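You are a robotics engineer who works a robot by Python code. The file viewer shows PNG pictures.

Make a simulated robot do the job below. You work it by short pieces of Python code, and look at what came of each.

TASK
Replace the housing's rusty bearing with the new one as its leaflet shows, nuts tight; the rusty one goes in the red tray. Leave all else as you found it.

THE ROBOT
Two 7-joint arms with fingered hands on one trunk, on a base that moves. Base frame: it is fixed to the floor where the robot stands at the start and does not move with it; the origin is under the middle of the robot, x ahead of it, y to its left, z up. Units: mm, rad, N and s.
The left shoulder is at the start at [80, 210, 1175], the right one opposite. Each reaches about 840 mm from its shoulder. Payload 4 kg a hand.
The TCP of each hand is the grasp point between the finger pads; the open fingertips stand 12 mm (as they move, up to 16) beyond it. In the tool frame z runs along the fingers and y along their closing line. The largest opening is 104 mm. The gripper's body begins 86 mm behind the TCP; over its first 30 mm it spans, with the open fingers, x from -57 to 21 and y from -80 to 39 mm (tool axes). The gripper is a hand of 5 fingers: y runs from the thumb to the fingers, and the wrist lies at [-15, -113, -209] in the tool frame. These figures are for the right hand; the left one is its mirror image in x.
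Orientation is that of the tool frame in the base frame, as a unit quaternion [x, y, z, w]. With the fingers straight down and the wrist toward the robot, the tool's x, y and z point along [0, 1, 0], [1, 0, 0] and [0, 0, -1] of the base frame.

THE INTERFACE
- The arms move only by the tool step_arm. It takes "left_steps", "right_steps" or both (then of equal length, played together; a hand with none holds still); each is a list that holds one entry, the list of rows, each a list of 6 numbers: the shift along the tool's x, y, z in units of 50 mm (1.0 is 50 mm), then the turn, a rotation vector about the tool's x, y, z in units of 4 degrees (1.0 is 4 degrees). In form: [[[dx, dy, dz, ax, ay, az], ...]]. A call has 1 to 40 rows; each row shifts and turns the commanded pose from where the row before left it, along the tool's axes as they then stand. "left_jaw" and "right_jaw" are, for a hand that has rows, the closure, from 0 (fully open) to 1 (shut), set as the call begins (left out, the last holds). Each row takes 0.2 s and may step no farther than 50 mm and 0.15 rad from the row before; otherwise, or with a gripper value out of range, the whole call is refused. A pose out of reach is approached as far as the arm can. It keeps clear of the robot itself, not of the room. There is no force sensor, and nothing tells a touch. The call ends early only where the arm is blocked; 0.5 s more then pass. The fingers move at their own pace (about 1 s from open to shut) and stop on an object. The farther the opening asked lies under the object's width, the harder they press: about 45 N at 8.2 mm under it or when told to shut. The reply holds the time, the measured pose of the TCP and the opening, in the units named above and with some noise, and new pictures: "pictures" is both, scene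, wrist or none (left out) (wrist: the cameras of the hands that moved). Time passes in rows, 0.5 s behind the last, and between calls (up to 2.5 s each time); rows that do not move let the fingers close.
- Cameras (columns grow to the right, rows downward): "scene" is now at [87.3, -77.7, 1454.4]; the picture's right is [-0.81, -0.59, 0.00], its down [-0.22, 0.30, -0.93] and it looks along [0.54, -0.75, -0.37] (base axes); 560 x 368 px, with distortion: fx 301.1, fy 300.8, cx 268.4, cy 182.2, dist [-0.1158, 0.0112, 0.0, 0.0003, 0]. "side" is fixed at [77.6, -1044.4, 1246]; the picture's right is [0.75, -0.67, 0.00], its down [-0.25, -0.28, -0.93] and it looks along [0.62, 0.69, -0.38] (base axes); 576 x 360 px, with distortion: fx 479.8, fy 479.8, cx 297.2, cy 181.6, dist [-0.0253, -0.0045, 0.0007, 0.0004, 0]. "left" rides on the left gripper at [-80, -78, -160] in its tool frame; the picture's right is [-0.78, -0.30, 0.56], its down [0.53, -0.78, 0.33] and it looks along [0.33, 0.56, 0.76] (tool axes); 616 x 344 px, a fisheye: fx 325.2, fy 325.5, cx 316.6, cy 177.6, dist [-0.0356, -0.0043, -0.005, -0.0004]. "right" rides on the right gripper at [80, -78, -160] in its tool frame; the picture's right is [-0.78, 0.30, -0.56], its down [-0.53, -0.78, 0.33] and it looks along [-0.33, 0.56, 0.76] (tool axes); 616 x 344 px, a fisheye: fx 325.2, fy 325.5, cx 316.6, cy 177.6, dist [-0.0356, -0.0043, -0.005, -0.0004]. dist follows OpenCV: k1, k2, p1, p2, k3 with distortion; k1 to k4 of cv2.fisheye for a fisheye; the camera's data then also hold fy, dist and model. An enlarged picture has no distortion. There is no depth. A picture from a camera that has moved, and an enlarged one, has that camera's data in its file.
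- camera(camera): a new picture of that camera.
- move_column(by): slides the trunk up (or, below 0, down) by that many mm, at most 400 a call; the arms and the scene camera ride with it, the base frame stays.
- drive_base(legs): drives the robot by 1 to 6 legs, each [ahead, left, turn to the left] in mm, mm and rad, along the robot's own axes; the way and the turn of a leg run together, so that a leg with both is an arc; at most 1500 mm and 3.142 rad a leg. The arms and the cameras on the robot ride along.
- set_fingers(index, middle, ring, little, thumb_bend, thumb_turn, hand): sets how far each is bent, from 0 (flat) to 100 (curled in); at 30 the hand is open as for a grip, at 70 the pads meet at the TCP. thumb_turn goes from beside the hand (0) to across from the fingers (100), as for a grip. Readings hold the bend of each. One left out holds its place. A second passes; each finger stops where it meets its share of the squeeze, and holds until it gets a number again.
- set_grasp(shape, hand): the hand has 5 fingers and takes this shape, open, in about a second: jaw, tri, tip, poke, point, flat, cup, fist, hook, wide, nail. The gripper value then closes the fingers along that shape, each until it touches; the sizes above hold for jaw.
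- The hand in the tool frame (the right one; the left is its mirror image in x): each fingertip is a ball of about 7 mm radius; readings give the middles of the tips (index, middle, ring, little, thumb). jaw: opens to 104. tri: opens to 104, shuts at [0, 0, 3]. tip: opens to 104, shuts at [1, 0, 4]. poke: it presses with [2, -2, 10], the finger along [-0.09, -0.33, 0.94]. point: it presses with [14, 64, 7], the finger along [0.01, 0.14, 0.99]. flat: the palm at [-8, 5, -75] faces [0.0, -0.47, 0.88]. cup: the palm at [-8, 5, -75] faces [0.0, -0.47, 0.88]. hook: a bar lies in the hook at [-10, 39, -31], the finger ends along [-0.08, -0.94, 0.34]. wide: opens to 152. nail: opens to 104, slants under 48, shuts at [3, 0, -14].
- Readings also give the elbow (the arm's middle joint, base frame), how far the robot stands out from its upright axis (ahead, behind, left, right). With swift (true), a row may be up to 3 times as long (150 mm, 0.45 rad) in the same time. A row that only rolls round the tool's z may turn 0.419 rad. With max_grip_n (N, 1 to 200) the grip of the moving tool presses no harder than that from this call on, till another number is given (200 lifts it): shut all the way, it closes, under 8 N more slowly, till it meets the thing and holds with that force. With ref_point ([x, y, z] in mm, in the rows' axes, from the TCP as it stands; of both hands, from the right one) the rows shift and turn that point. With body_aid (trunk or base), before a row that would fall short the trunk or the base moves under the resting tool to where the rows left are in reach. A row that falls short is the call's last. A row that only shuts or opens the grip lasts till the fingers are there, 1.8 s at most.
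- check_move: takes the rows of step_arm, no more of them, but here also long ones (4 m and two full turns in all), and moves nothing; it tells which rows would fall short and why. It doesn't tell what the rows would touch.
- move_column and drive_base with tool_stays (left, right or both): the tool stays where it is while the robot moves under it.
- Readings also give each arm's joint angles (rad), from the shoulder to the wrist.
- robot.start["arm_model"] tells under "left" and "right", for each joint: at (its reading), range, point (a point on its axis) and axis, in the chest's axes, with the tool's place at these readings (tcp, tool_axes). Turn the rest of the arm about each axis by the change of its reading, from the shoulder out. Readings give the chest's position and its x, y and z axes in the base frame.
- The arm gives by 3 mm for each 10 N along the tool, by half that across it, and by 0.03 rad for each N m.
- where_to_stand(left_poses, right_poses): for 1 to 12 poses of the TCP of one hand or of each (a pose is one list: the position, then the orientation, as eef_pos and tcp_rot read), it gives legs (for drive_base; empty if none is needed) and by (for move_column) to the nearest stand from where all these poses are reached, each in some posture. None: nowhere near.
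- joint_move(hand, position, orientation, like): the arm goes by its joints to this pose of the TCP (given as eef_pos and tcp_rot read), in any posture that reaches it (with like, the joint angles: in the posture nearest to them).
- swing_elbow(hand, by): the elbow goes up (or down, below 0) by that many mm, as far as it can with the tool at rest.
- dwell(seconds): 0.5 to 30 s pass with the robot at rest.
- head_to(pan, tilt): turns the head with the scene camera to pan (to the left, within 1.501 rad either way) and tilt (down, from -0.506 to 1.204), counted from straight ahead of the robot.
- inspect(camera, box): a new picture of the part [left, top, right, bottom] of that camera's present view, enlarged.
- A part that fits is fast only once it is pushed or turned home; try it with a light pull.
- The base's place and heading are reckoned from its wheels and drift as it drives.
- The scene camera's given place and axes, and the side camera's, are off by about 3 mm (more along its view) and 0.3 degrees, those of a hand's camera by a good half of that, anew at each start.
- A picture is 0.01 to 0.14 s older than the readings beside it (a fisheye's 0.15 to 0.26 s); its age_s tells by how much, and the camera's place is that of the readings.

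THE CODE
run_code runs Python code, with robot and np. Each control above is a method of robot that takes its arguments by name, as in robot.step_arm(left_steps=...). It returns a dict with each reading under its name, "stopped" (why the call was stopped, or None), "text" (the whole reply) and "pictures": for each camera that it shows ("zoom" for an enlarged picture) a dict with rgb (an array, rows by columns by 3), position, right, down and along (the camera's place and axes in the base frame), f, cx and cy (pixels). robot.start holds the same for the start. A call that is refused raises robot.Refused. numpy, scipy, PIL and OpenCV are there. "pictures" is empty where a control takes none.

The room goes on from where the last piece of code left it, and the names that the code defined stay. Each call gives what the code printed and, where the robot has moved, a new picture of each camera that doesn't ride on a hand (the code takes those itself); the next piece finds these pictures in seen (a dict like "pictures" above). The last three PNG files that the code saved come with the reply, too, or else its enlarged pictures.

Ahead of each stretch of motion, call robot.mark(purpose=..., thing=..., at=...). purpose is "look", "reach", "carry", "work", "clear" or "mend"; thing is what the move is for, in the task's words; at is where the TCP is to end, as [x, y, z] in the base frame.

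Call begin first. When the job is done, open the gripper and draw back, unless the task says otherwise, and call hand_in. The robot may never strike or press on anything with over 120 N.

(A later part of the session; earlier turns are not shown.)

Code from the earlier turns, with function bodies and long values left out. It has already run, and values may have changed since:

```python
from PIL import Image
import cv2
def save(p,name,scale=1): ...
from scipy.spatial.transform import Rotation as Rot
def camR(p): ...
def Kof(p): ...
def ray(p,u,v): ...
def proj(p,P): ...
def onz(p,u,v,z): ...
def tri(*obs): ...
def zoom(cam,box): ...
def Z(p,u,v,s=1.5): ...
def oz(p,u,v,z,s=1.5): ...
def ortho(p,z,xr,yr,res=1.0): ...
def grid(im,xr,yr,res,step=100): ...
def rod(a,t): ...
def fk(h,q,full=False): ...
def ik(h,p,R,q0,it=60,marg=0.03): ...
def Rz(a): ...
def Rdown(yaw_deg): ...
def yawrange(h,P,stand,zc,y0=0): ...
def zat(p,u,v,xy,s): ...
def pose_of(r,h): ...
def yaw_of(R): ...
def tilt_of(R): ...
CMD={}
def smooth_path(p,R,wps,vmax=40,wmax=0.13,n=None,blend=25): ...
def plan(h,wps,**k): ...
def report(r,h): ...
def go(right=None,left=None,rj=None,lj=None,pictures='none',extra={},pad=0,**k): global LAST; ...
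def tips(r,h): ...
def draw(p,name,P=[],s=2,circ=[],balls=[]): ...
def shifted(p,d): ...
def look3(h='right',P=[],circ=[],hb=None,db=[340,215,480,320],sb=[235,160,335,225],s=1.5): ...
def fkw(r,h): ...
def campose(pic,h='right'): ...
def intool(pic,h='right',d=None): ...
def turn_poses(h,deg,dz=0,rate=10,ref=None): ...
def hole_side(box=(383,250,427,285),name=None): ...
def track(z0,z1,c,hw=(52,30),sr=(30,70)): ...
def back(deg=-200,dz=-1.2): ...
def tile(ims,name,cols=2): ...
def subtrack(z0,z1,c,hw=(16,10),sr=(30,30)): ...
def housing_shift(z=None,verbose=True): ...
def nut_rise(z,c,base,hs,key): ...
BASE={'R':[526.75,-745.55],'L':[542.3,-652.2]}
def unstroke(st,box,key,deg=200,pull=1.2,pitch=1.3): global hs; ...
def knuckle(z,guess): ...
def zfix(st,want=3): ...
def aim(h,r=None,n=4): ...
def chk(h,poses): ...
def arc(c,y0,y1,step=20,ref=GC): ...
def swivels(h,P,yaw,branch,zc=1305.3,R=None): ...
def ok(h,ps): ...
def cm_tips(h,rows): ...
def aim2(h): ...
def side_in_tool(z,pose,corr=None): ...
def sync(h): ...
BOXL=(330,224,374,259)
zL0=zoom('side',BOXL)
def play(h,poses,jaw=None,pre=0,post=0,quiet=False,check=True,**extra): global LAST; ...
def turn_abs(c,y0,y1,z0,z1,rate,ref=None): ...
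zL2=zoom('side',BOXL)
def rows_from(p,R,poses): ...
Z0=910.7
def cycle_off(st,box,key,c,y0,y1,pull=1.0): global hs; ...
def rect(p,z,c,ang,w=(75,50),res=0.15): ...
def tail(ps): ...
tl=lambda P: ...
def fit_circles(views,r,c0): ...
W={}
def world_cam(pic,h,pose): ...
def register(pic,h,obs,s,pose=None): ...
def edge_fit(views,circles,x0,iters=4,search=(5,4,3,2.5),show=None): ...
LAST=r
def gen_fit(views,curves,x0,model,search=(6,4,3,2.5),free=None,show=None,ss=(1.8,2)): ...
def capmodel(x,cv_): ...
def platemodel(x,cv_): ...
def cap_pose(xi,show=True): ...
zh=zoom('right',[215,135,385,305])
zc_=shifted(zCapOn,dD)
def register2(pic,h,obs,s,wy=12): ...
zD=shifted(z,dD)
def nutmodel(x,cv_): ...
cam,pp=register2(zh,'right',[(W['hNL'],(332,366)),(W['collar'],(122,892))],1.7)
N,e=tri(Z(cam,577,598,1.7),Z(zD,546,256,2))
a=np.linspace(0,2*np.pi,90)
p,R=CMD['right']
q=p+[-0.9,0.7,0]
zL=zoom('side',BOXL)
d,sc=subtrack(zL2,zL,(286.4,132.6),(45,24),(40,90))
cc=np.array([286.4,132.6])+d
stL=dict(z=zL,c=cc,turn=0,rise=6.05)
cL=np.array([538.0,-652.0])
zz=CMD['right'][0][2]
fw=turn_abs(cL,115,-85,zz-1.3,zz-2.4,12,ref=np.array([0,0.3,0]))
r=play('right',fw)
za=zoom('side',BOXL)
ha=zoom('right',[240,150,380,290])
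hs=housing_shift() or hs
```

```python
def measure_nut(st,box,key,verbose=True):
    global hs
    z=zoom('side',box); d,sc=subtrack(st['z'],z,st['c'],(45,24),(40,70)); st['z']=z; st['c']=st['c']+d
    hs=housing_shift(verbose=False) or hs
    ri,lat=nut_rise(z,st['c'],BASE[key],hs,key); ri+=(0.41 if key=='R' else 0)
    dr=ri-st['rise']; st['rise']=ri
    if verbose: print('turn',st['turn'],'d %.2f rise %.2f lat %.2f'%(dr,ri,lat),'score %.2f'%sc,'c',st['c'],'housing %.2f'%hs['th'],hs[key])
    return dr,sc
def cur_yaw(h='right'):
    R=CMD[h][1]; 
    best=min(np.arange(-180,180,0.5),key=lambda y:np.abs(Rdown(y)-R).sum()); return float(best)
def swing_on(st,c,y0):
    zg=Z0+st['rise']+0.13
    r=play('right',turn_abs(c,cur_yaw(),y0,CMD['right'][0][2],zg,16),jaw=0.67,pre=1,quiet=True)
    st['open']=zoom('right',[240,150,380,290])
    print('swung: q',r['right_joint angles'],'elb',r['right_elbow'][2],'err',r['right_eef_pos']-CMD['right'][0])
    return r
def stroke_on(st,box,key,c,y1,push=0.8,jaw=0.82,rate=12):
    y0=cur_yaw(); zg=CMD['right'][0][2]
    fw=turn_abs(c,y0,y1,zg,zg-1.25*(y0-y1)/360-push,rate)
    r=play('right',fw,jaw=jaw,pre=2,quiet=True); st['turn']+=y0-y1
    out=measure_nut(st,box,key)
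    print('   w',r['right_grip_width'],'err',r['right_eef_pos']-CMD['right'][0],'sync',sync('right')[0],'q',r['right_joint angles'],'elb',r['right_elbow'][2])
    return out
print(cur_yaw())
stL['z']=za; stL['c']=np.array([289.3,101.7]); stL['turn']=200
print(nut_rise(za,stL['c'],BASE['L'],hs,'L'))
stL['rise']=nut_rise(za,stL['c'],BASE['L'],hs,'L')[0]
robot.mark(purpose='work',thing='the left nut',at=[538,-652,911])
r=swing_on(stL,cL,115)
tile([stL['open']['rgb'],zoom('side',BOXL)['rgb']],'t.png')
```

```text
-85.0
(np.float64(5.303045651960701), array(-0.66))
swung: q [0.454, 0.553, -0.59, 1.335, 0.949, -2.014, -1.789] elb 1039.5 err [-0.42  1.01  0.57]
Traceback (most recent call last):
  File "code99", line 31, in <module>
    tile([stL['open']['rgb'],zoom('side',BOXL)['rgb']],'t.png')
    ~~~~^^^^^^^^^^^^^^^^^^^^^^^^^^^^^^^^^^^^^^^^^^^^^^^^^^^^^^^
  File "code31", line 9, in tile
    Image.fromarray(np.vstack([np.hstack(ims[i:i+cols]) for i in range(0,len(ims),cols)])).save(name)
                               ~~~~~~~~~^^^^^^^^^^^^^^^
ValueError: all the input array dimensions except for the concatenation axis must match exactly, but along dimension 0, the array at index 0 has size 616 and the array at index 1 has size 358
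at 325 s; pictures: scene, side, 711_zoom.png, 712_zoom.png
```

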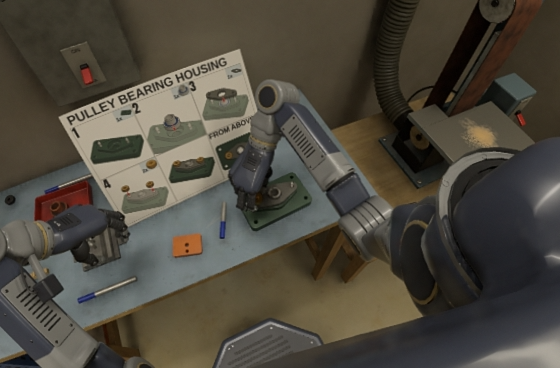

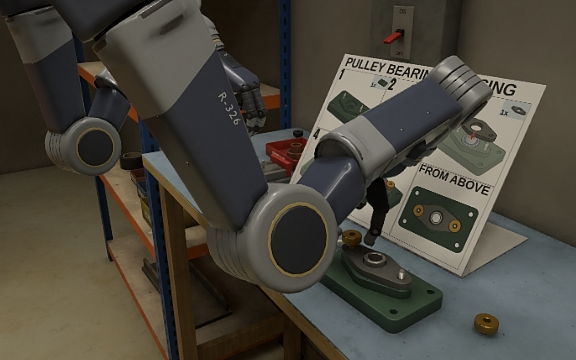

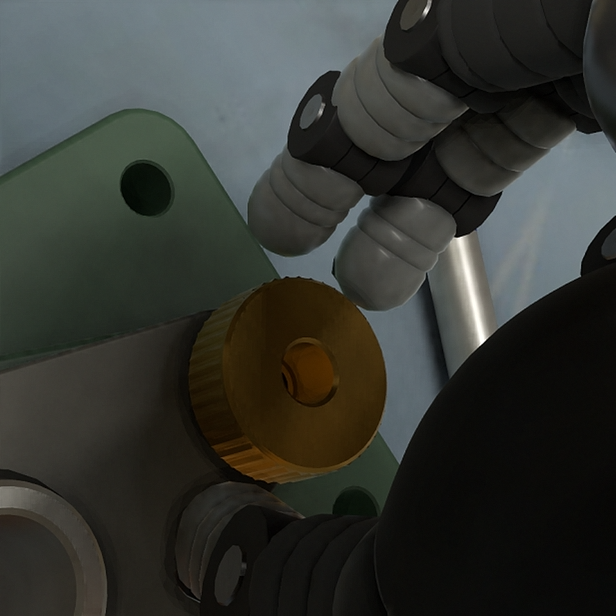

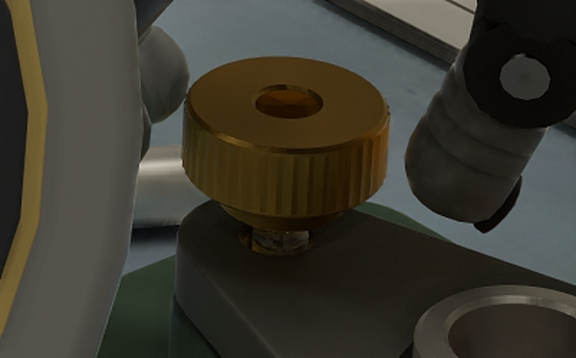

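```python
stroke_on(stL,BOXL,'L',cL,-80)
save(stL['z'],'t.png',1)
```

```text
turn 395.0 d -0.66 rise 4.64 lat -0.65 score 0.98 c [289.14 105.97] housing 3.86 [-11.45   0.48]
   w 21.4 err [-0.53  0.82  1.54] sync [-0.08  0.02 -0.66] q [-0.136, 0.26, -0.463, 1.662, -0.567, -2.014, 1.618] elb 1012.5
at 330 s; pictures: scene, side, t.png
```

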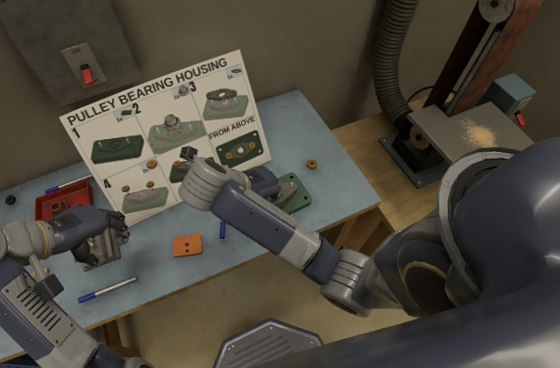

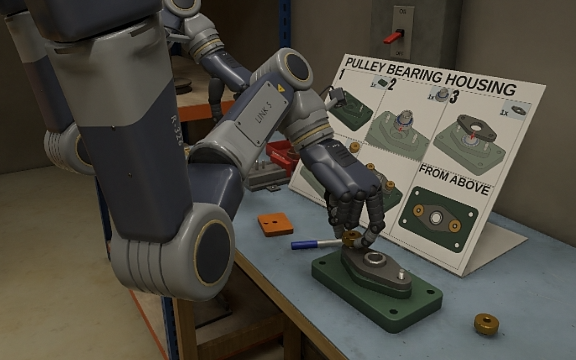

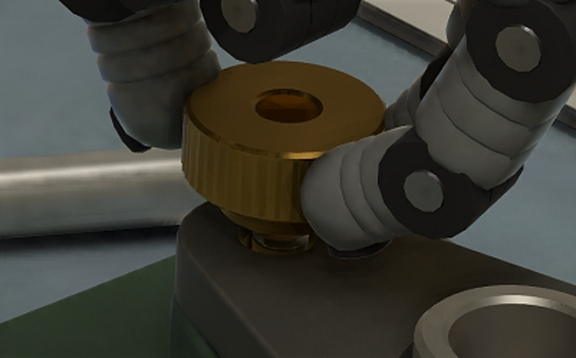

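```python
Z0=910.4
def run_on(st,box,key,c,y0,y1,n,stop=0.9):
    for i in range(n):
        if st['rise']<stop: break
        th0=hs['th']
        r=swing_on(st,c,y0)
        if r['right_joint angles'][5]>0: print('q6>0'); return
        dr,sc=stroke_on(st,box,key,c,y1)
        if sc<0.8 or dr>-0.45 or abs(hs['th']-th0)>0.3: print('look'); return
run_on(stL,BOXL,'L',cL,115,-80,3)
save(stL['z'],'t.png',1); save(stL['open'],'t2.png',1)
```

```text
swung: q [0.463, 0.553, -0.597, 1.333, 0.953, -2.011, -1.792] elb 1040.3 err [-0.32 -1.19  1.03]
turn 590.0 d -0.66 rise 3.98 lat -0.64 score 0.98 c [288.87 110.25] housing 3.86 [-11.46   0.48]
   w 21.1 err [0.97 0.42 2.  ] sync [-0.08 -0.08  0.3 ] q [-0.134, 0.262, -0.464, 1.662, -0.569, -2.014, 1.62] elb 1008.8
swung: q [0.442, 0.539, -0.559, 1.333, 0.927, -2.018, -1.808] elb 1038.8 err [-0.42 -1.49 -0.01]
turn 785.0 d -0.67 rise 3.31 lat -0.64 score 0.98 c [288.69 114.57] housing 3.86 [-11.45   0.48]
   w 20.6 err [0.17 0.42 0.47] sync [-0.13 -0.03 -0.03] q [-0.093, 0.265, -0.515, 1.66, -0.55, -2.019, 1.635] elb 1011.0
swung: q [0.449, 0.545, -0.576, 1.333, 0.935, -2.012, -1.801] elb 1040.7 err [-0.32 -1.69  1.46]
turn 980.0 d -0.65 rise 2.67 lat -0.63 score 0.98 c [288.37 118.73] housing 3.86 [-11.46   0.48]
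   w 21.9 err [0.17 0.62 0.53] sync [-0.13 -0.38 -0.37] q [-0.094, 0.262, -0.511, 1.66, -0.555, -2.011, 1.63] elb 1010.7
at 358 s; pictures: scene, side, t.png, t2.png
```

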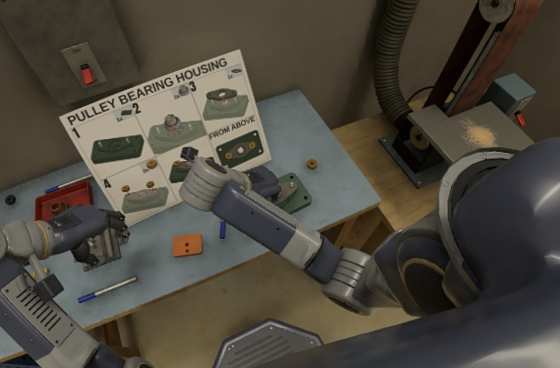

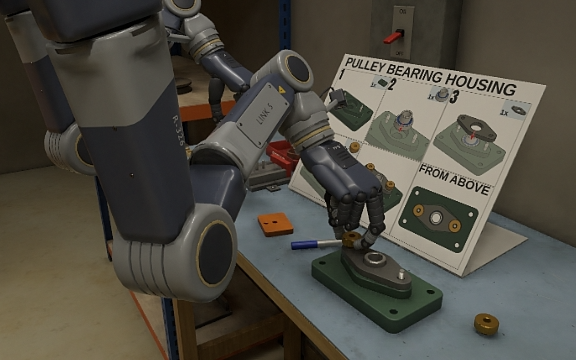

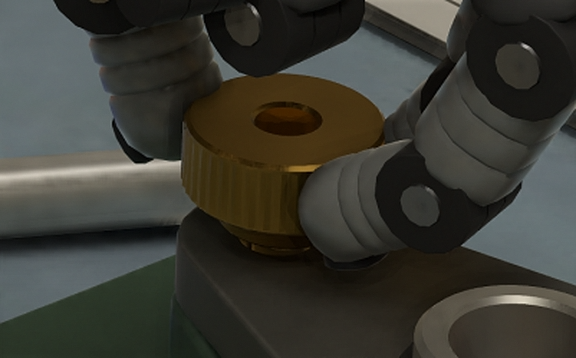

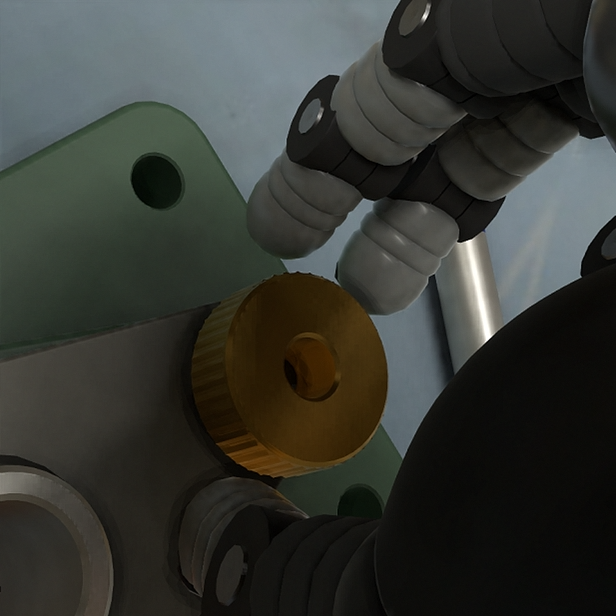

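```python
Z0=910.6
run_on(stL,BOXL,'L',cL,115,-80,3)
save(stL['z'],'t.png',1); save(stL['open'],'t2.png',1)
```

```text
swung: q [0.454, 0.546, -0.585, 1.333, 0.937, -2.011, -1.801] elb 1040.5 err [-0.72  0.41 -0.2 ]
turn 1175.0 d -0.63 rise 2.04 lat -0.65 score 0.98 c [288.26 122.78] housing 3.87 [-11.46   0.48]
   w 20.9 err [-0.13  0.72  0.78] sync [-0.28 -0.03  0.08] q [-0.077, 0.262, -0.531, 1.665, -0.546, -2.018, 1.634] elb 1010.4
swung: q [0.445, 0.548, -0.572, 1.323, 0.935, -2.014, -1.805] elb 1038.2 err [-0.12 -1.49  1.13]
turn 1370.0 d -0.66 rise 1.38 lat -0.66 score 0.98 c [288.18 127.03] housing 3.87 [-11.45   0.48]
   w 20.7 err [0.17 0.42 1.3 ] sync [ 0.12 -0.13  0.7 ] q [-0.079, 0.262, -0.531, 1.658, -0.548, -2.012, 1.637] elb 1010.5
swung: q [0.429, 0.536, -0.546, 1.326, 0.915, -2.016, -1.815] elb 1037.6 err [-1.12  0.51  0.49]
turn 1565.0 d -0.65 rise 0.74 lat -0.66 score 0.98 c [287.94 131.21] housing 3.87 [-11.46   0.48]
   w 21.2 err [0.67 1.02 0.56] sync [ 0.07 -0.03 -0.64] q [-0.045, 0.271, -0.572, 1.649, -0.527, -2.018, 1.649] elb 1009.8
at 386 s; pictures: scene, side, t.png, t2.png
```

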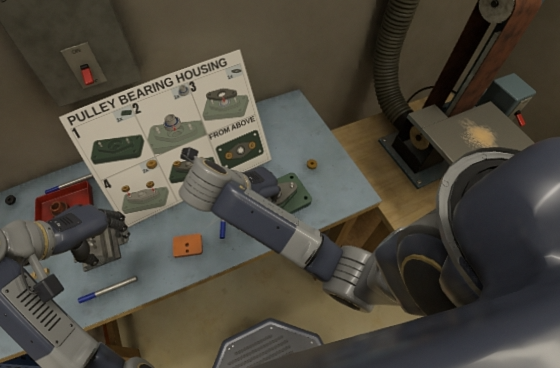

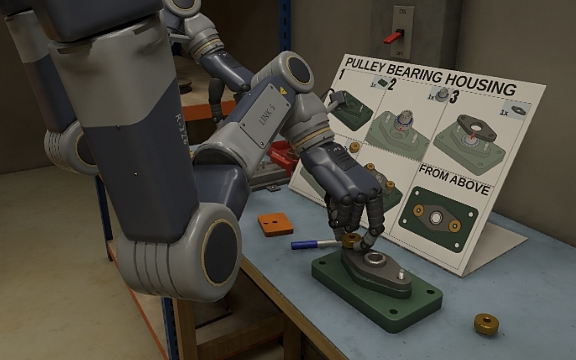

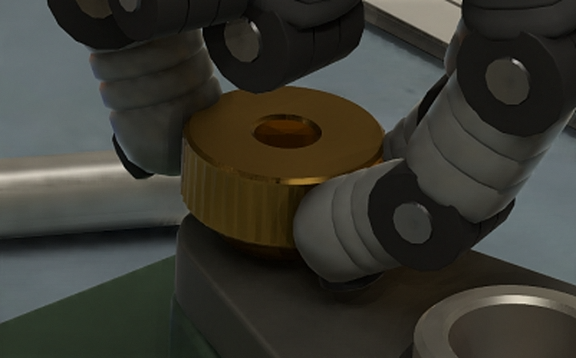

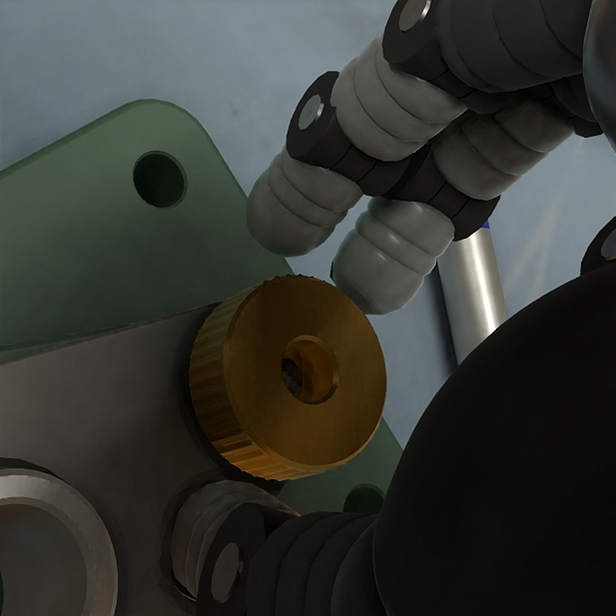

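```python
r=swing_on(stL,cL,115)
stroke_on(stL,BOXL,'L',cL,-80)
def yaw_meas(r,h='right'):
    R=Rot.from_quat(r[h+'_tcp_rot']).as_matrix(); return np.degrees(Rot.from_matrix(R@CMD[h][1].T).as_rotvec())
print(yaw_meas(LAST),LAST['right_fingertips'])
save(stL['z'],'t.png',1); save(zL0,'t2.png',1)
print(nut_rise(zL0,np.array([286.4,136.7]),BASE['L'],hs,'L'))
```

```text
swung: q [0.438, 0.541, -0.562, 1.319, 0.927, -2.012, -1.812] elb 1042.5 err [-0.12 -0.29 -0.57]
turn 1760.0 d -0.69 rise 0.04 lat -0.66 score 0.97 c [287.73 135.66] housing 3.87 [-11.46   0.48]
   w 19.8 err [-1.03  0.02  0.71] sync [-0.08 -0.33  0.01] q [-0.042, 0.265, -0.574, 1.658, -0.534, -2.018, 1.649] elb 1010.4
[-0.21 -0.27 -0.13] [[9.4, 17.3, 3.9], [-9.4, 15.8, 3.0], [-24.7, -3.8, -66.6], [-35.9, -6.6, -70.7], [0.3, -17.6, 3.1]]
(np.float64(-0.13047855762408744), array(-0.48))
at 396 s; pictures: scene, side, t.png, t2.png
```

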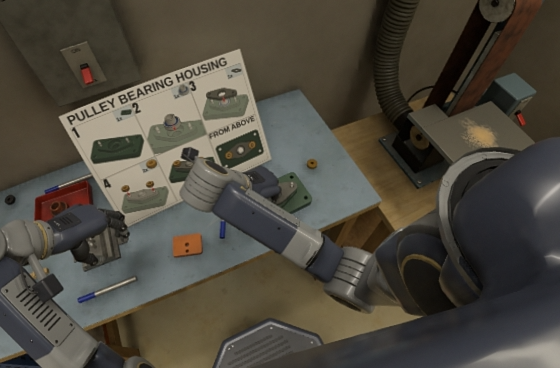

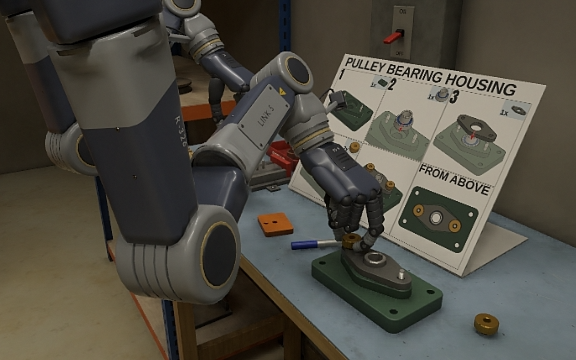

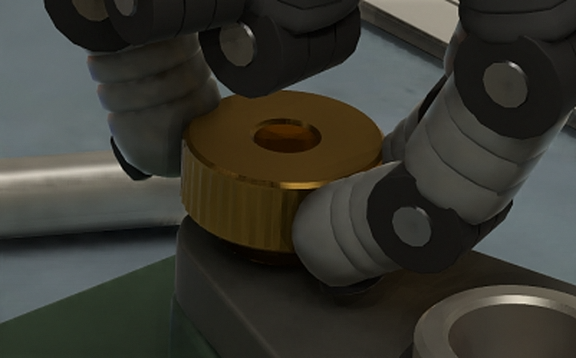

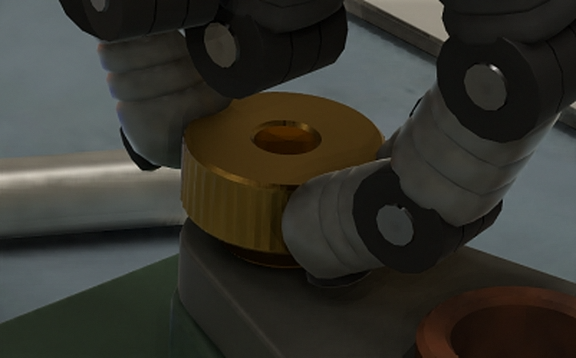

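```python
print(subtrack(zL0,stL['z'],(286.4,136.7),(45,24),(20,20)))
r=swing_on(stL,cL,30)
zg=CMD['right'][0][2]
r=play('right',turn_abs(cL,30,-10,zg,zg-2.0,8),jaw=0.85,pre=2,quiet=True); stL['turn']+=40
def state(r):
    print('w',r['right_grip_width'],'err',r['right_eef_pos']-CMD['right'][0],'rot',yaw_meas(r),'tips',[r['right_fingertips'][i] for i in (0,1,4)])
state(r)
zs=[zoom('side',BOXL)]; zh=[zoom('right',[240,150,380,290])]
print(subtrack(zL0,zs[-1],(286.4,136.7),(45,24),(20,20))); housing_shift()
save(zs[-1],'t.png',1); save(zh[-1],'t2.png',1)
```

```text
(array([ 0.1 , -1.93]), 0.9383706450462341)
swung: q [0.307, -0.01, -0.216, 1.913, 0.426, -1.415, -0.71] elb 1005.0 err [ 0.27  0.5  -0.47]
w 19.2 err [0.88 0.83 1.93] rot [-0.06 -0.65 -0.14] tips [[9.2, 15.5, 4.0], [-9.7, 16.2, 3.1], [-1.7, -17.4, 2.0]]
(array([-0.72, -1.45]), 0.7009910941123962)
housing turn 3.86 shift at R [-5.14 -0.37] L [-11.44   0.48] n 3
at 402 s; pictures: scene, side, t.png, t2.png
```

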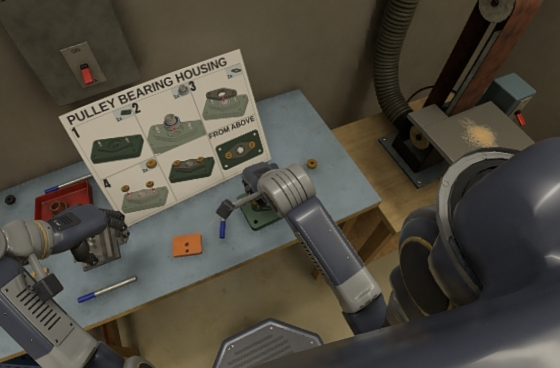

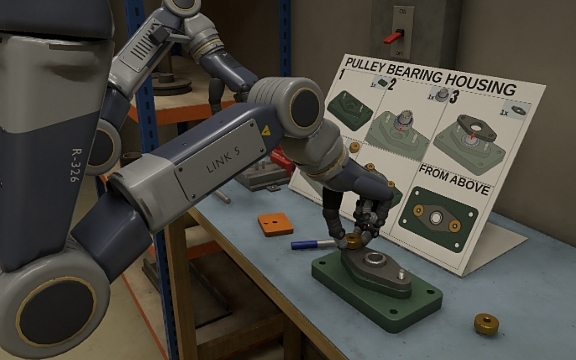

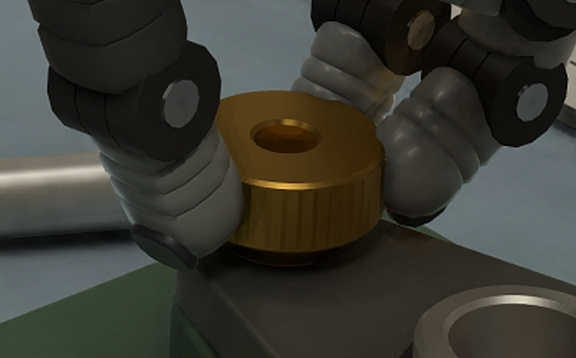

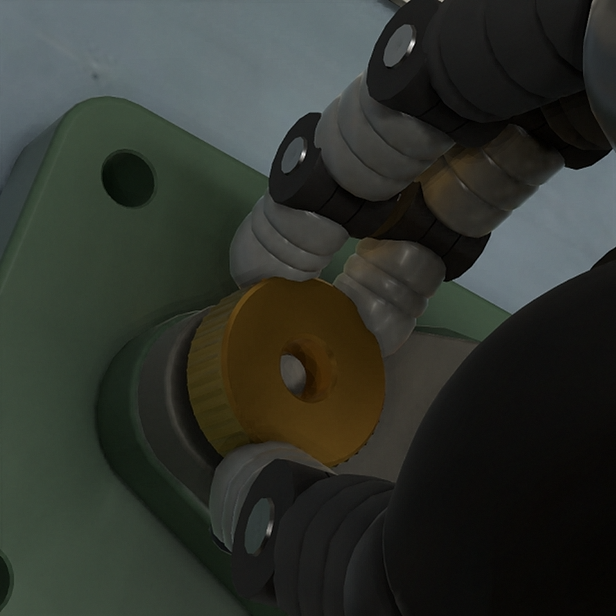

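```python
def dh(z,ref=None,c=(286.4,136.7)):
    d,sc=subtrack(ref or zL0,z,c,(38,21),(12,12)); return np.round(d,2),round(sc,2)
print(dh(stL['z']),dh(zs[-1]))
def tight_step(c,deg,dz,box,jaw=0.85,ref=None,cc=(286.4,136.7),rate=6):
    y=cur_yaw(); z=CMD['right'][0][2]
    r=play('right',turn_abs(c,y,y-deg,z,z+dz,rate),jaw=jaw,quiet=True); state(r)
    zs.append(zoom('side',box)); zh.append(zoom('right',[240,150,380,290]))
    print('yaw',y-deg,dh(zs[-1],ref,cc)); housing_shift()
    save(zs[-1],'t.png',1); save(zh[-1],'t2.png',1)
tight_step(cL,30,-0.3,BOXL)
```

```text
(array([ 0.1 , -1.93]), 0.93) (array([-0.73, -1.46]), 0.7)
w 19.0 err [ 0.77 -0.24  2.73] rot [-0.27 -0.51 -0.35] tips [[8.9, 16.7, 4.2], [-10.2, 16.8, 3.0], [-0.1, -17.1, 1.9]]
yaw -40.0 (array([ 0.  , -0.64]), 0.83)
housing turn 3.87 shift at R [-5.14 -0.37] L [-11.45   0.48] n 3
at 403 s; pictures: scene, side, t.png, t2.png
```

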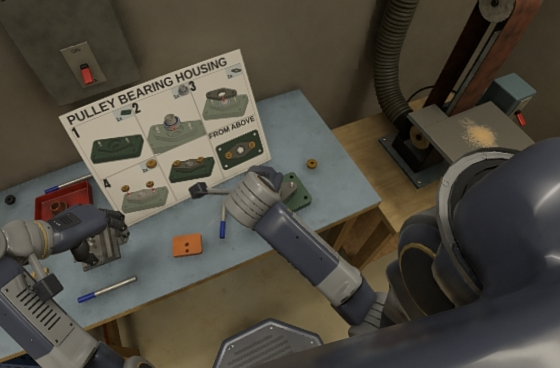

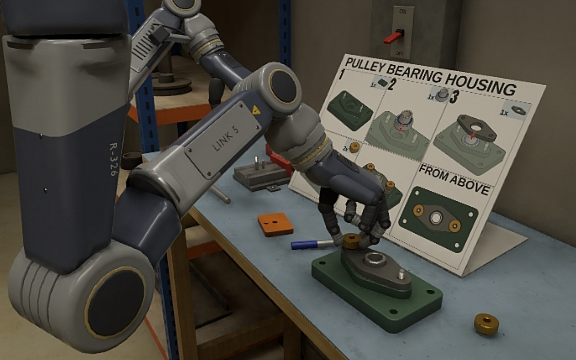

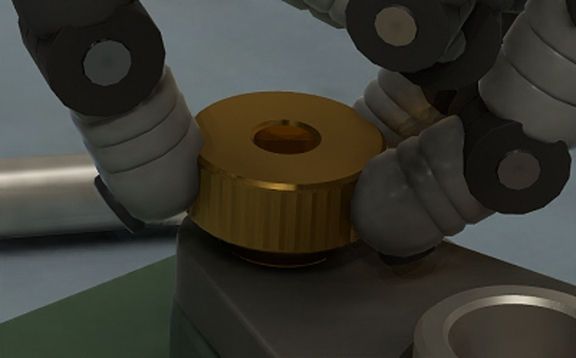

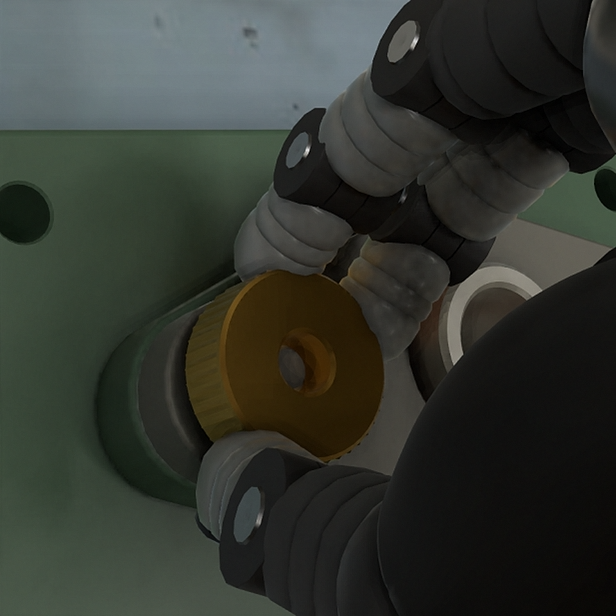

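```python
tight_step(cL,20,-0.2,BOXL)
```

```text
w 18.9 err [ 0.9  -0.47  2.73] rot [-0.08 -0.14 -0.34] tips [[9.1, 16.2, 4.2], [-8.3, 16.5, 3.8], [-0.1, -17.6, 2.3]]
yaw -60.0 (array([-0.15, -0.19]), 0.85)
housing turn 3.87 shift at R [-5.14 -0.36] L [-11.45   0.48] n 3
at 405 s; pictures: scene, side, t.png, t2.png
```

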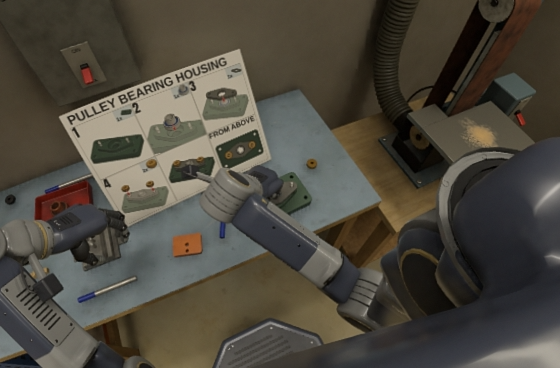

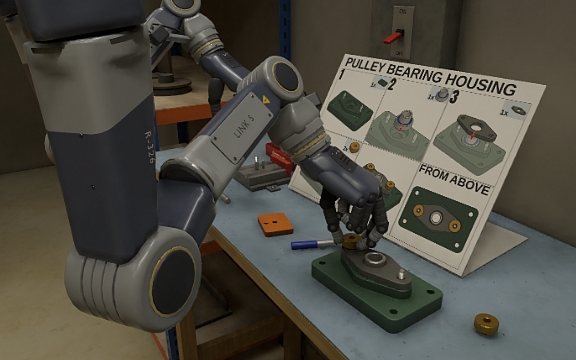

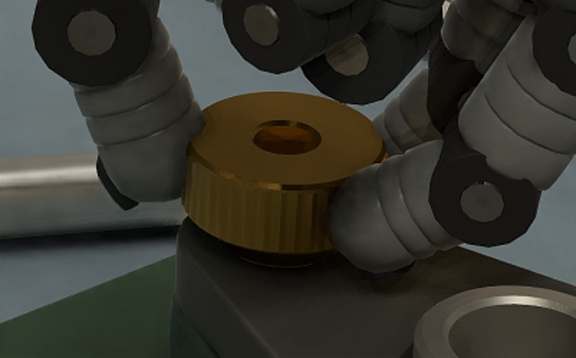

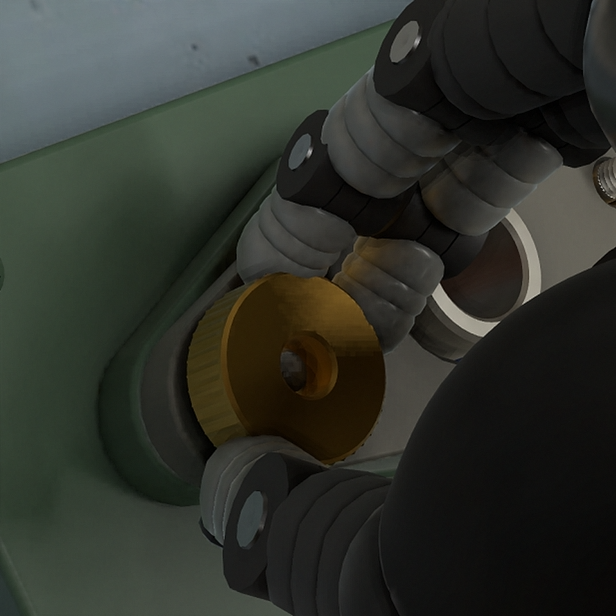

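```python
tight_step(cL,20,0,BOXL,rate=5)
```

```text
w 19.5 err [ 0.17 -0.08  2.83] rot [-0.12  0.1  -0.13] tips [[9.3, 16.1, 4.2], [-9.4, 16.6, 4.1], [1.2, -16.4, 2.7]]
yaw -80.0 (array([0.03, 0.14]), 0.92)
housing turn 3.87 shift at R [-5.15 -0.36] L [-11.46   0.49] n 3
at 406 s; pictures: scene, side, t.png, t2.png
```

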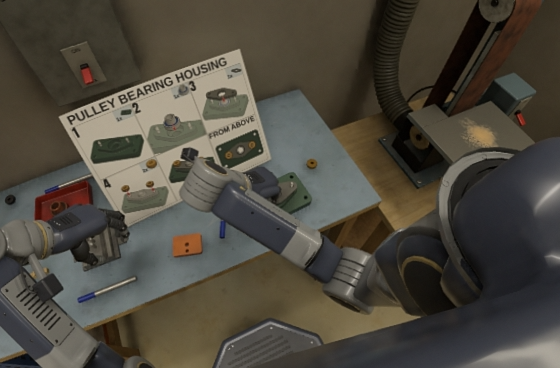

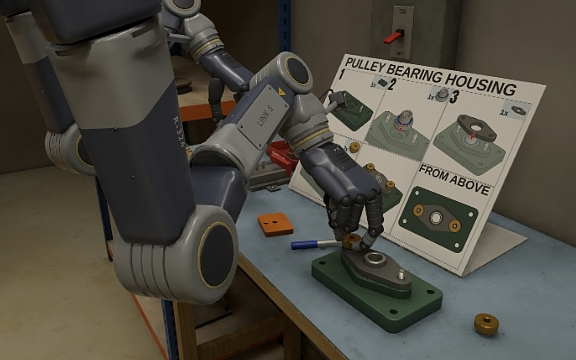

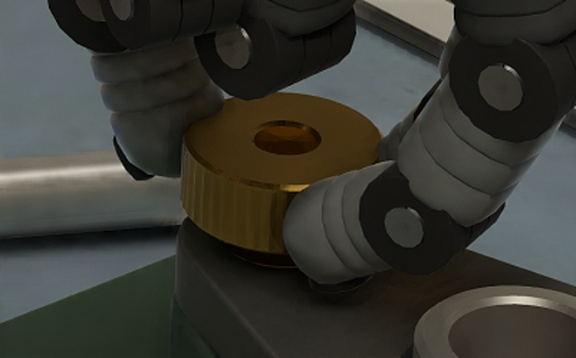

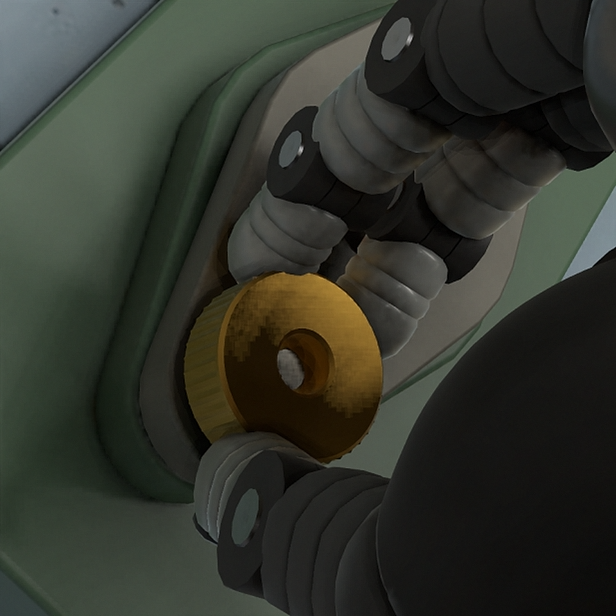

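```python
sync('right'); stL['rise']=-0.15
r=swing_on(stL,cL,20)
zg=CMD['right'][0][2]
r=play('right',turn_abs(cL,20,-5,zg,zg-2.2,6),jaw=0.85,pre=2,quiet=True)
state(r)
zs.append(zoom('side',BOXL)); zh.append(zoom('right',[240,150,380,290]))
print(dh(zs[-1])); housing_shift()
save(zs[-1],'t.png',1); save(zh[-1],'t2.png',1)
```

```text
swung: q [0.26, -0.059, -0.218, 1.957, 0.305, -1.332, -0.517] elb 1006.9 err [0.74 1.34 0.52]
w 18.7 err [-0.5   1.41  2.02] rot [-0.08  0.08  0.22] tips [[10.0, 15.1, 4.1], [-8.3, 18.4, 3.8], [-1.4, -17.7, 3.0]]
(array([-1.55,  0.81]), 0.61)
housing turn 3.86 shift at R [-5.14 -0.36] L [-11.44   0.48] n 3
at 412 s; pictures: scene, side, t.png, t2.png
```

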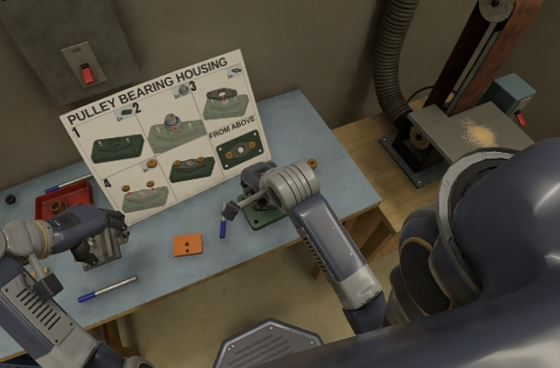

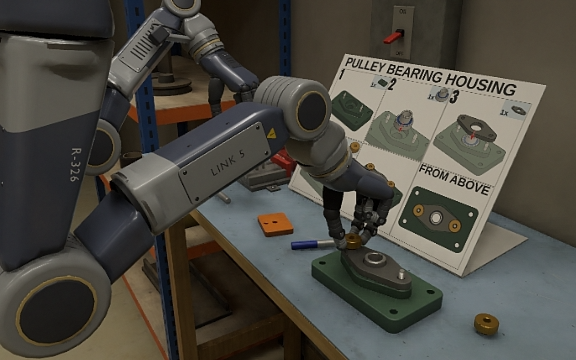

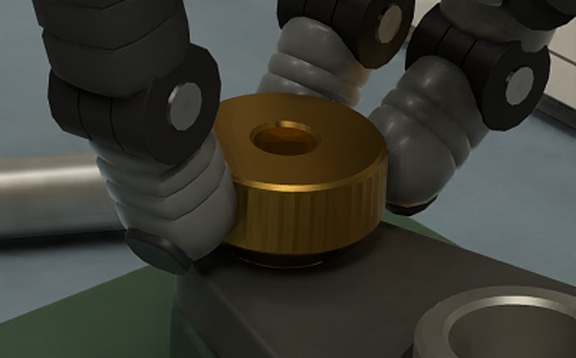

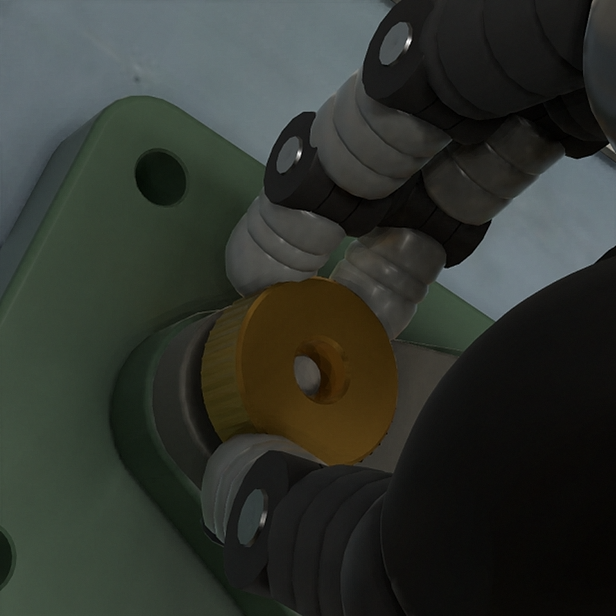

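```python
tight_step(cL,20,-0.2,BOXL,rate=5)
```

```text
w 18.5 err [-0.19  1.58  1.82] rot [ 0.03 -0.25  0.25] tips [[9.0, 15.9, 3.7], [-9.1, 17.9, 3.7], [-1.4, -17.7, 3.0]]
yaw -25.0 (array([-0.51,  0.96]), 0.85)
housing turn 3.87 shift at R [-5.14 -0.37] L [-11.45   0.48] n 3
at 414 s; pictures: scene, side, t.png, t2.png
```

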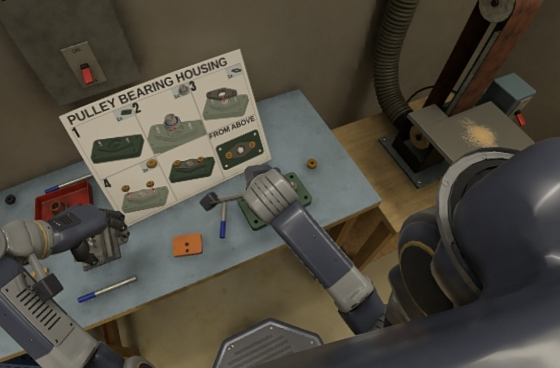

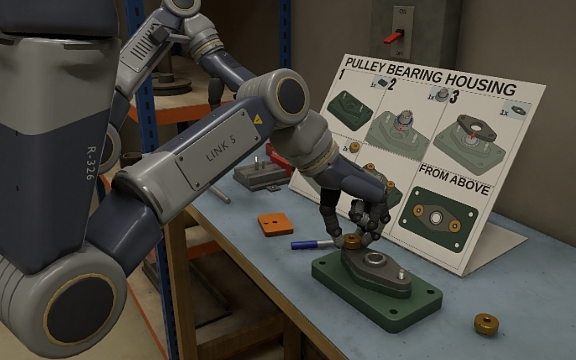

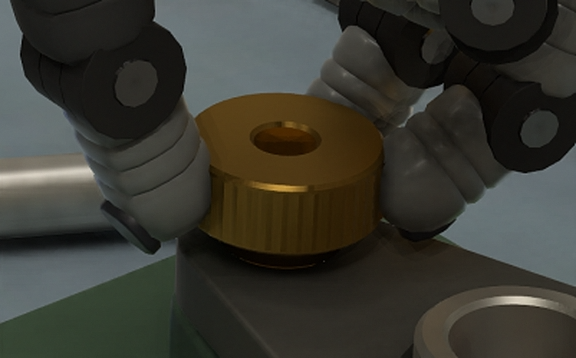

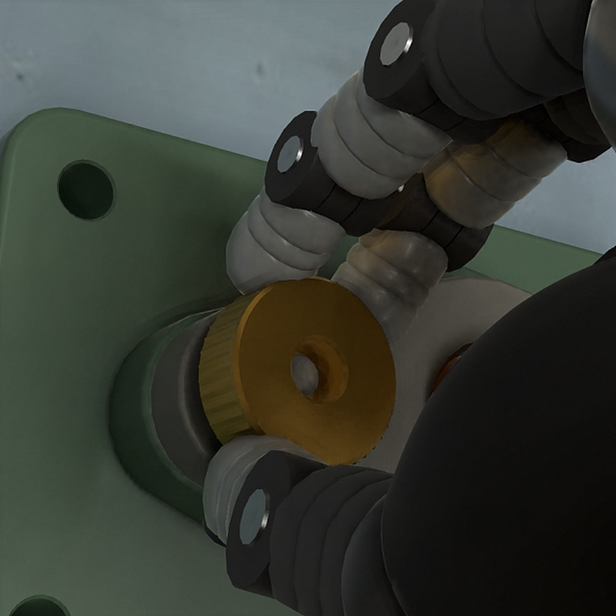

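```python
tight_step(cL,20,-0.2,BOXL,rate=5)
ims=[cv2.resize(z['rgb'][150:290,170:400],None,fx=2,fy=2,interpolation=cv2.INTER_CUBIC) for z in zs[-4:]]
Image.fromarray(np.clip(np.vstack([np.hstack(ims[:2]),np.hstack(ims[2:])])*2.0,0,255).astype(np.uint8)).save('t3.png')
```

```text
w 18.7 err [ 1.71 -0.11  1.72] rot [ 0.09 -0.21  0.18] tips [[10.6, 14.7, 3.9], [-8.9, 17.1, 3.8], [-2.0, -17.8, 3.1]]
yaw -45.0 (array([-0.06,  1.17]), 0.84)
housing turn 3.87 shift at R [-5.14 -0.37] L [-11.45   0.48] n 3
at 415 s; pictures: scene, side, t.png, t2.png, t3.png
```

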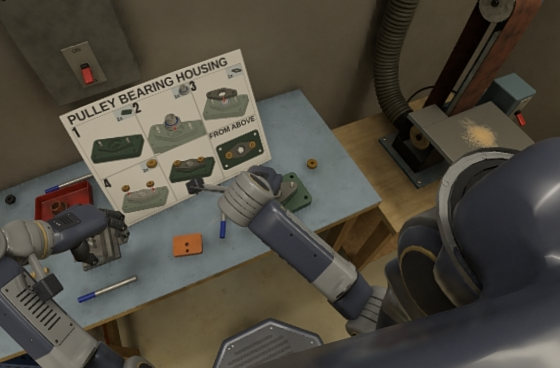

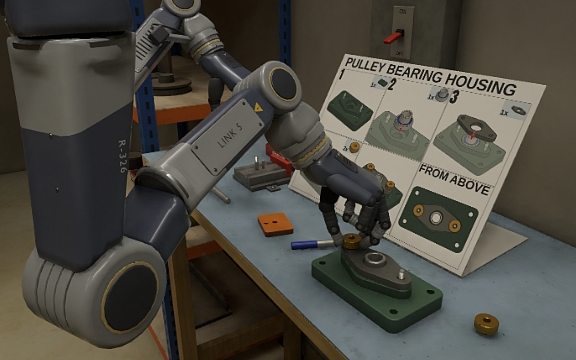

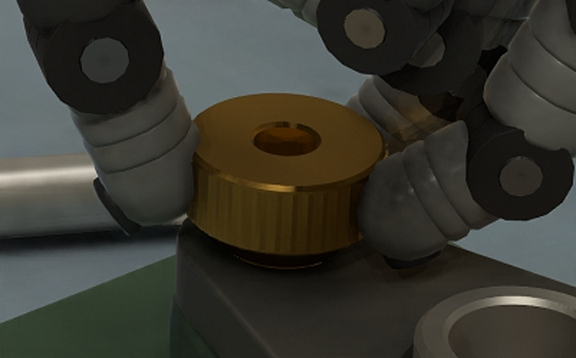

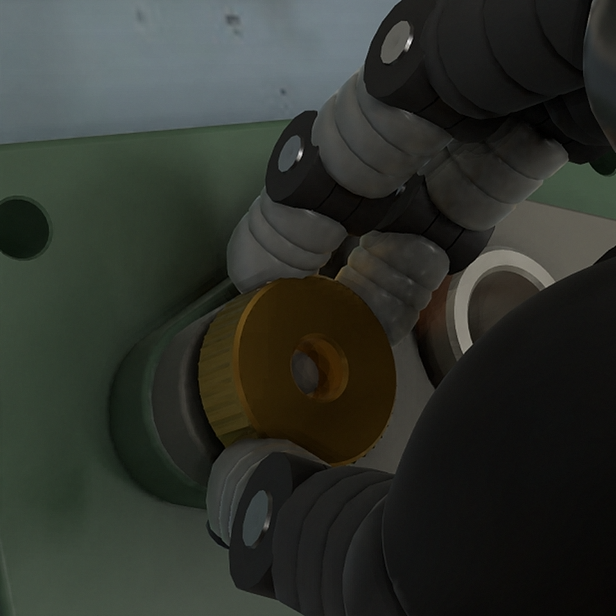

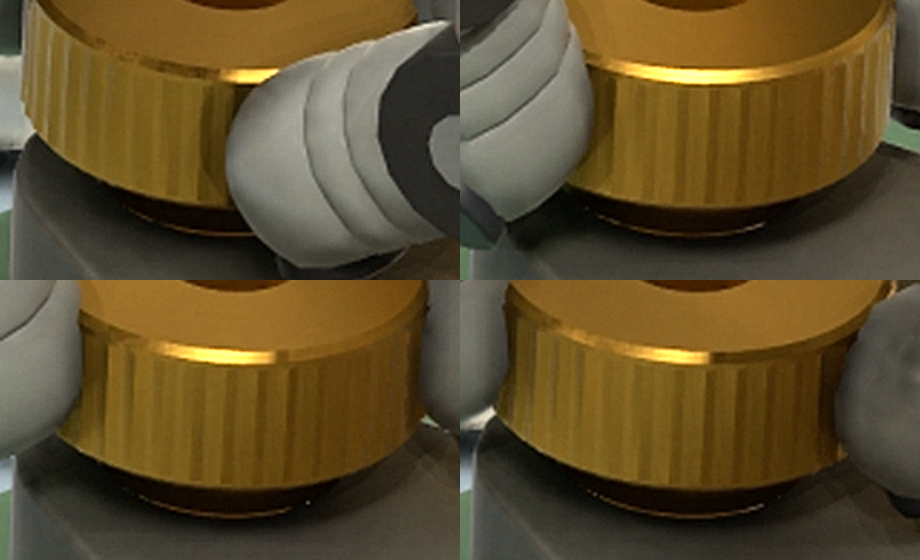

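```python
def knurl(z,u0=285.5,v0=137.5,R=102.,k=0.46,a=(-25,35),N=None,band=(15,50)):
    g=cv2.cvtColor(z['rgb'],cv2.COLOR_RGB2GRAY).astype(np.float32)
    ph=np.radians(np.arange(a[0],a[1],0.25)); prof=[]
    for dv in range(*band):
        U=(u0+R*np.sin(ph)-0.035*dv).astype(np.float32); V=(v0+k*R*np.cos(ph)+dv).astype(np.float32)
        prof.append(cv2.remap(g,U[None],V[None],cv2.INTER_LINEAR)[0])
    p=np.mean(prof,0); p=p/np.polyval(np.polyfit(ph,p,3),ph)-1; w=np.hanning(len(p))
    if N is None:
        Ns=np.arange(24,60); amp=[abs((w*p*np.exp(-1j*n*ph)).sum()) for n in Ns]; return Ns[np.argmax(amp)]
    c=(w*p*np.exp(-1j*N*ph)).sum(); return round(float(-np.degrees(np.angle(c))/N),2), round(float(abs(c)/w.sum()),3)
def edge_h(z,u0=285.5,v0=137.5,R=102.,k=0.46,a=(-15,25)):
    g=z['rgb'].astype(np.float32); g=g[...,0]-g[...,2]
    ph=np.radians(np.arange(a[0],a[1],0.5)); dv=np.arange(55,85,0.1)
    U=(u0+R*np.sin(ph)[None]-0.035*dv[:,None]).astype(np.float32); V=(v0+k*R*np.cos(ph)[None]+dv[:,None]).astype(np.float32)
    p=cv2.remap(g,U,V,cv2.INTER_CUBIC).mean(1); d=-np.gradient(p); i=np.argmax(d); s=slice(max(0,i-20),i+21); w=np.clip(d[s],0,None)
    return round(float((dv[s]*w).sum()/w.sum()),2)
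for z in zs: print(knurl(z),knurl(z,N=36),edge_h(z))
```

```text
39 (3.86, 0.035) 67.56
40 (3.18, 0.042) 67.98
40 (3.4, 0.06) 68.6
24 (-1.5, 0.01) 83.3
39 (2.1, 0.033) 69.59
40 (4.53, 0.036) 69.79
40 (0.75, 0.043) 69.88
at 415 s; pictures: none, as the robot has not moved
```

```python
for z in zs: print(knurl(z,N=40),knurl(z,N=40,a=(-45,-5)),edge_h(z))
print(knurl(zL0,N=40,a=(-45,-5)),edge_h(zL0,a=(-35,-10)),[edge_h(z,a=(-35,-10)) for z in zs])
```

```text
(4.03, 0.041) (-0.43, 0.032) 67.56
(3.45, 0.054) (2.06, 0.025) 67.98
(3.74, 0.073) (3.01, 0.023) 68.6
(-1.83, 0.008) (-2.84, 0.024) 83.3
(2.33, 0.037) (-0.8, 0.009) 69.59
(-4.39, 0.045) (2.39, 0.037) 69.79
(1.27, 0.051) (-0.26, 0.024) 69.88
(-2.1, 0.03) 66.53 [65.36, 65.98, 66.16, 66.77, 67.35, 67.34, 67.65]
at 415 s; pictures: none, as the robot has not moved
```

```python
tight_step(cL,6,-0.2,BOXL,rate=3)
print(knurl(zs[-1],N=40),knurl(zs[-1],N=40,a=(-45,-5)),edge_h(zs[-1]))
```

```text
w 19.0 err [ 1.83 -0.58  1.82] rot [ 0.22 -0.29  0.52] tips [[9.7, 16.1, 2.8], [-8.4, 17.5, 3.0], [-0.9, -16.7, 2.5]]
yaw -51.0 (array([-0.17,  1.24]), 0.84)
housing turn 3.86 shift at R [-5.17 -0.39] L [-11.48   0.45] n 3
(-3.05, 0.055) (-4.09, 0.021) 69.9
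at 416 s; pictures: scene, side, t.png, t2.png
```

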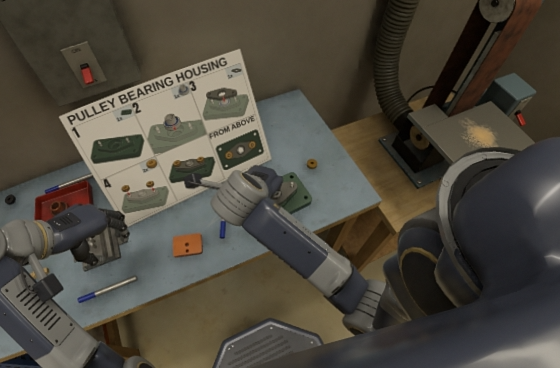

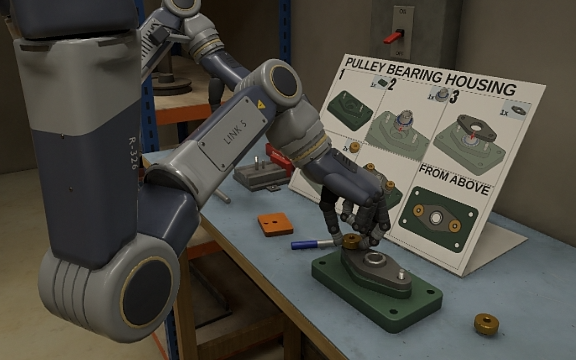

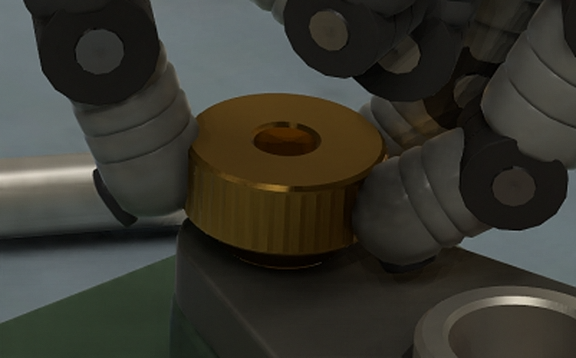

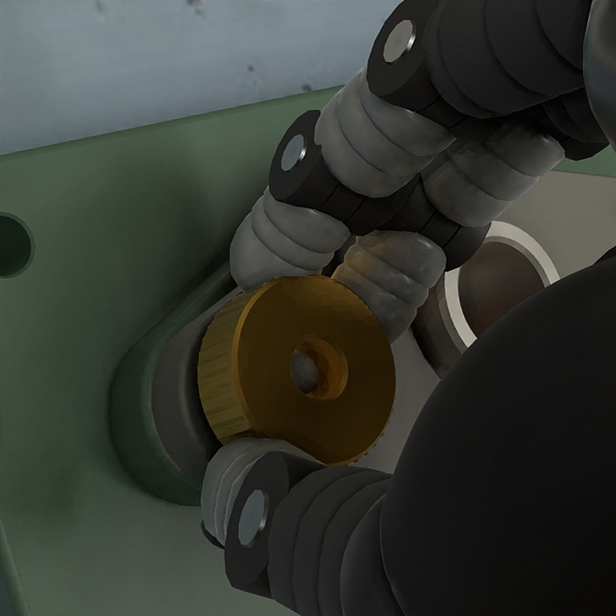

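```python
tight_step(cL,6,-0.3,BOXL,rate=3)
print(knurl(zs[-1],N=40),knurl(zs[-1],N=40,a=(-45,-5)),edge_h(zs[-1]))
```

```text
w 19.0 err [ 1.84 -0.44  2.12] rot [-0.3  -0.21  0.72] tips [[9.2, 15.9, 4.0], [-8.4, 17.9, 2.7], [-0.9, -16.7, 2.5]]
yaw -57.0 (array([-0.18,  1.29]), 0.84)
housing turn 3.87 shift at R [-5.14 -0.36] L [-11.46   0.49] n 3
(1.61, 0.065) (0.63, 0.023) 70.49
at 417 s; pictures: scene, side, t.png, t2.png
```

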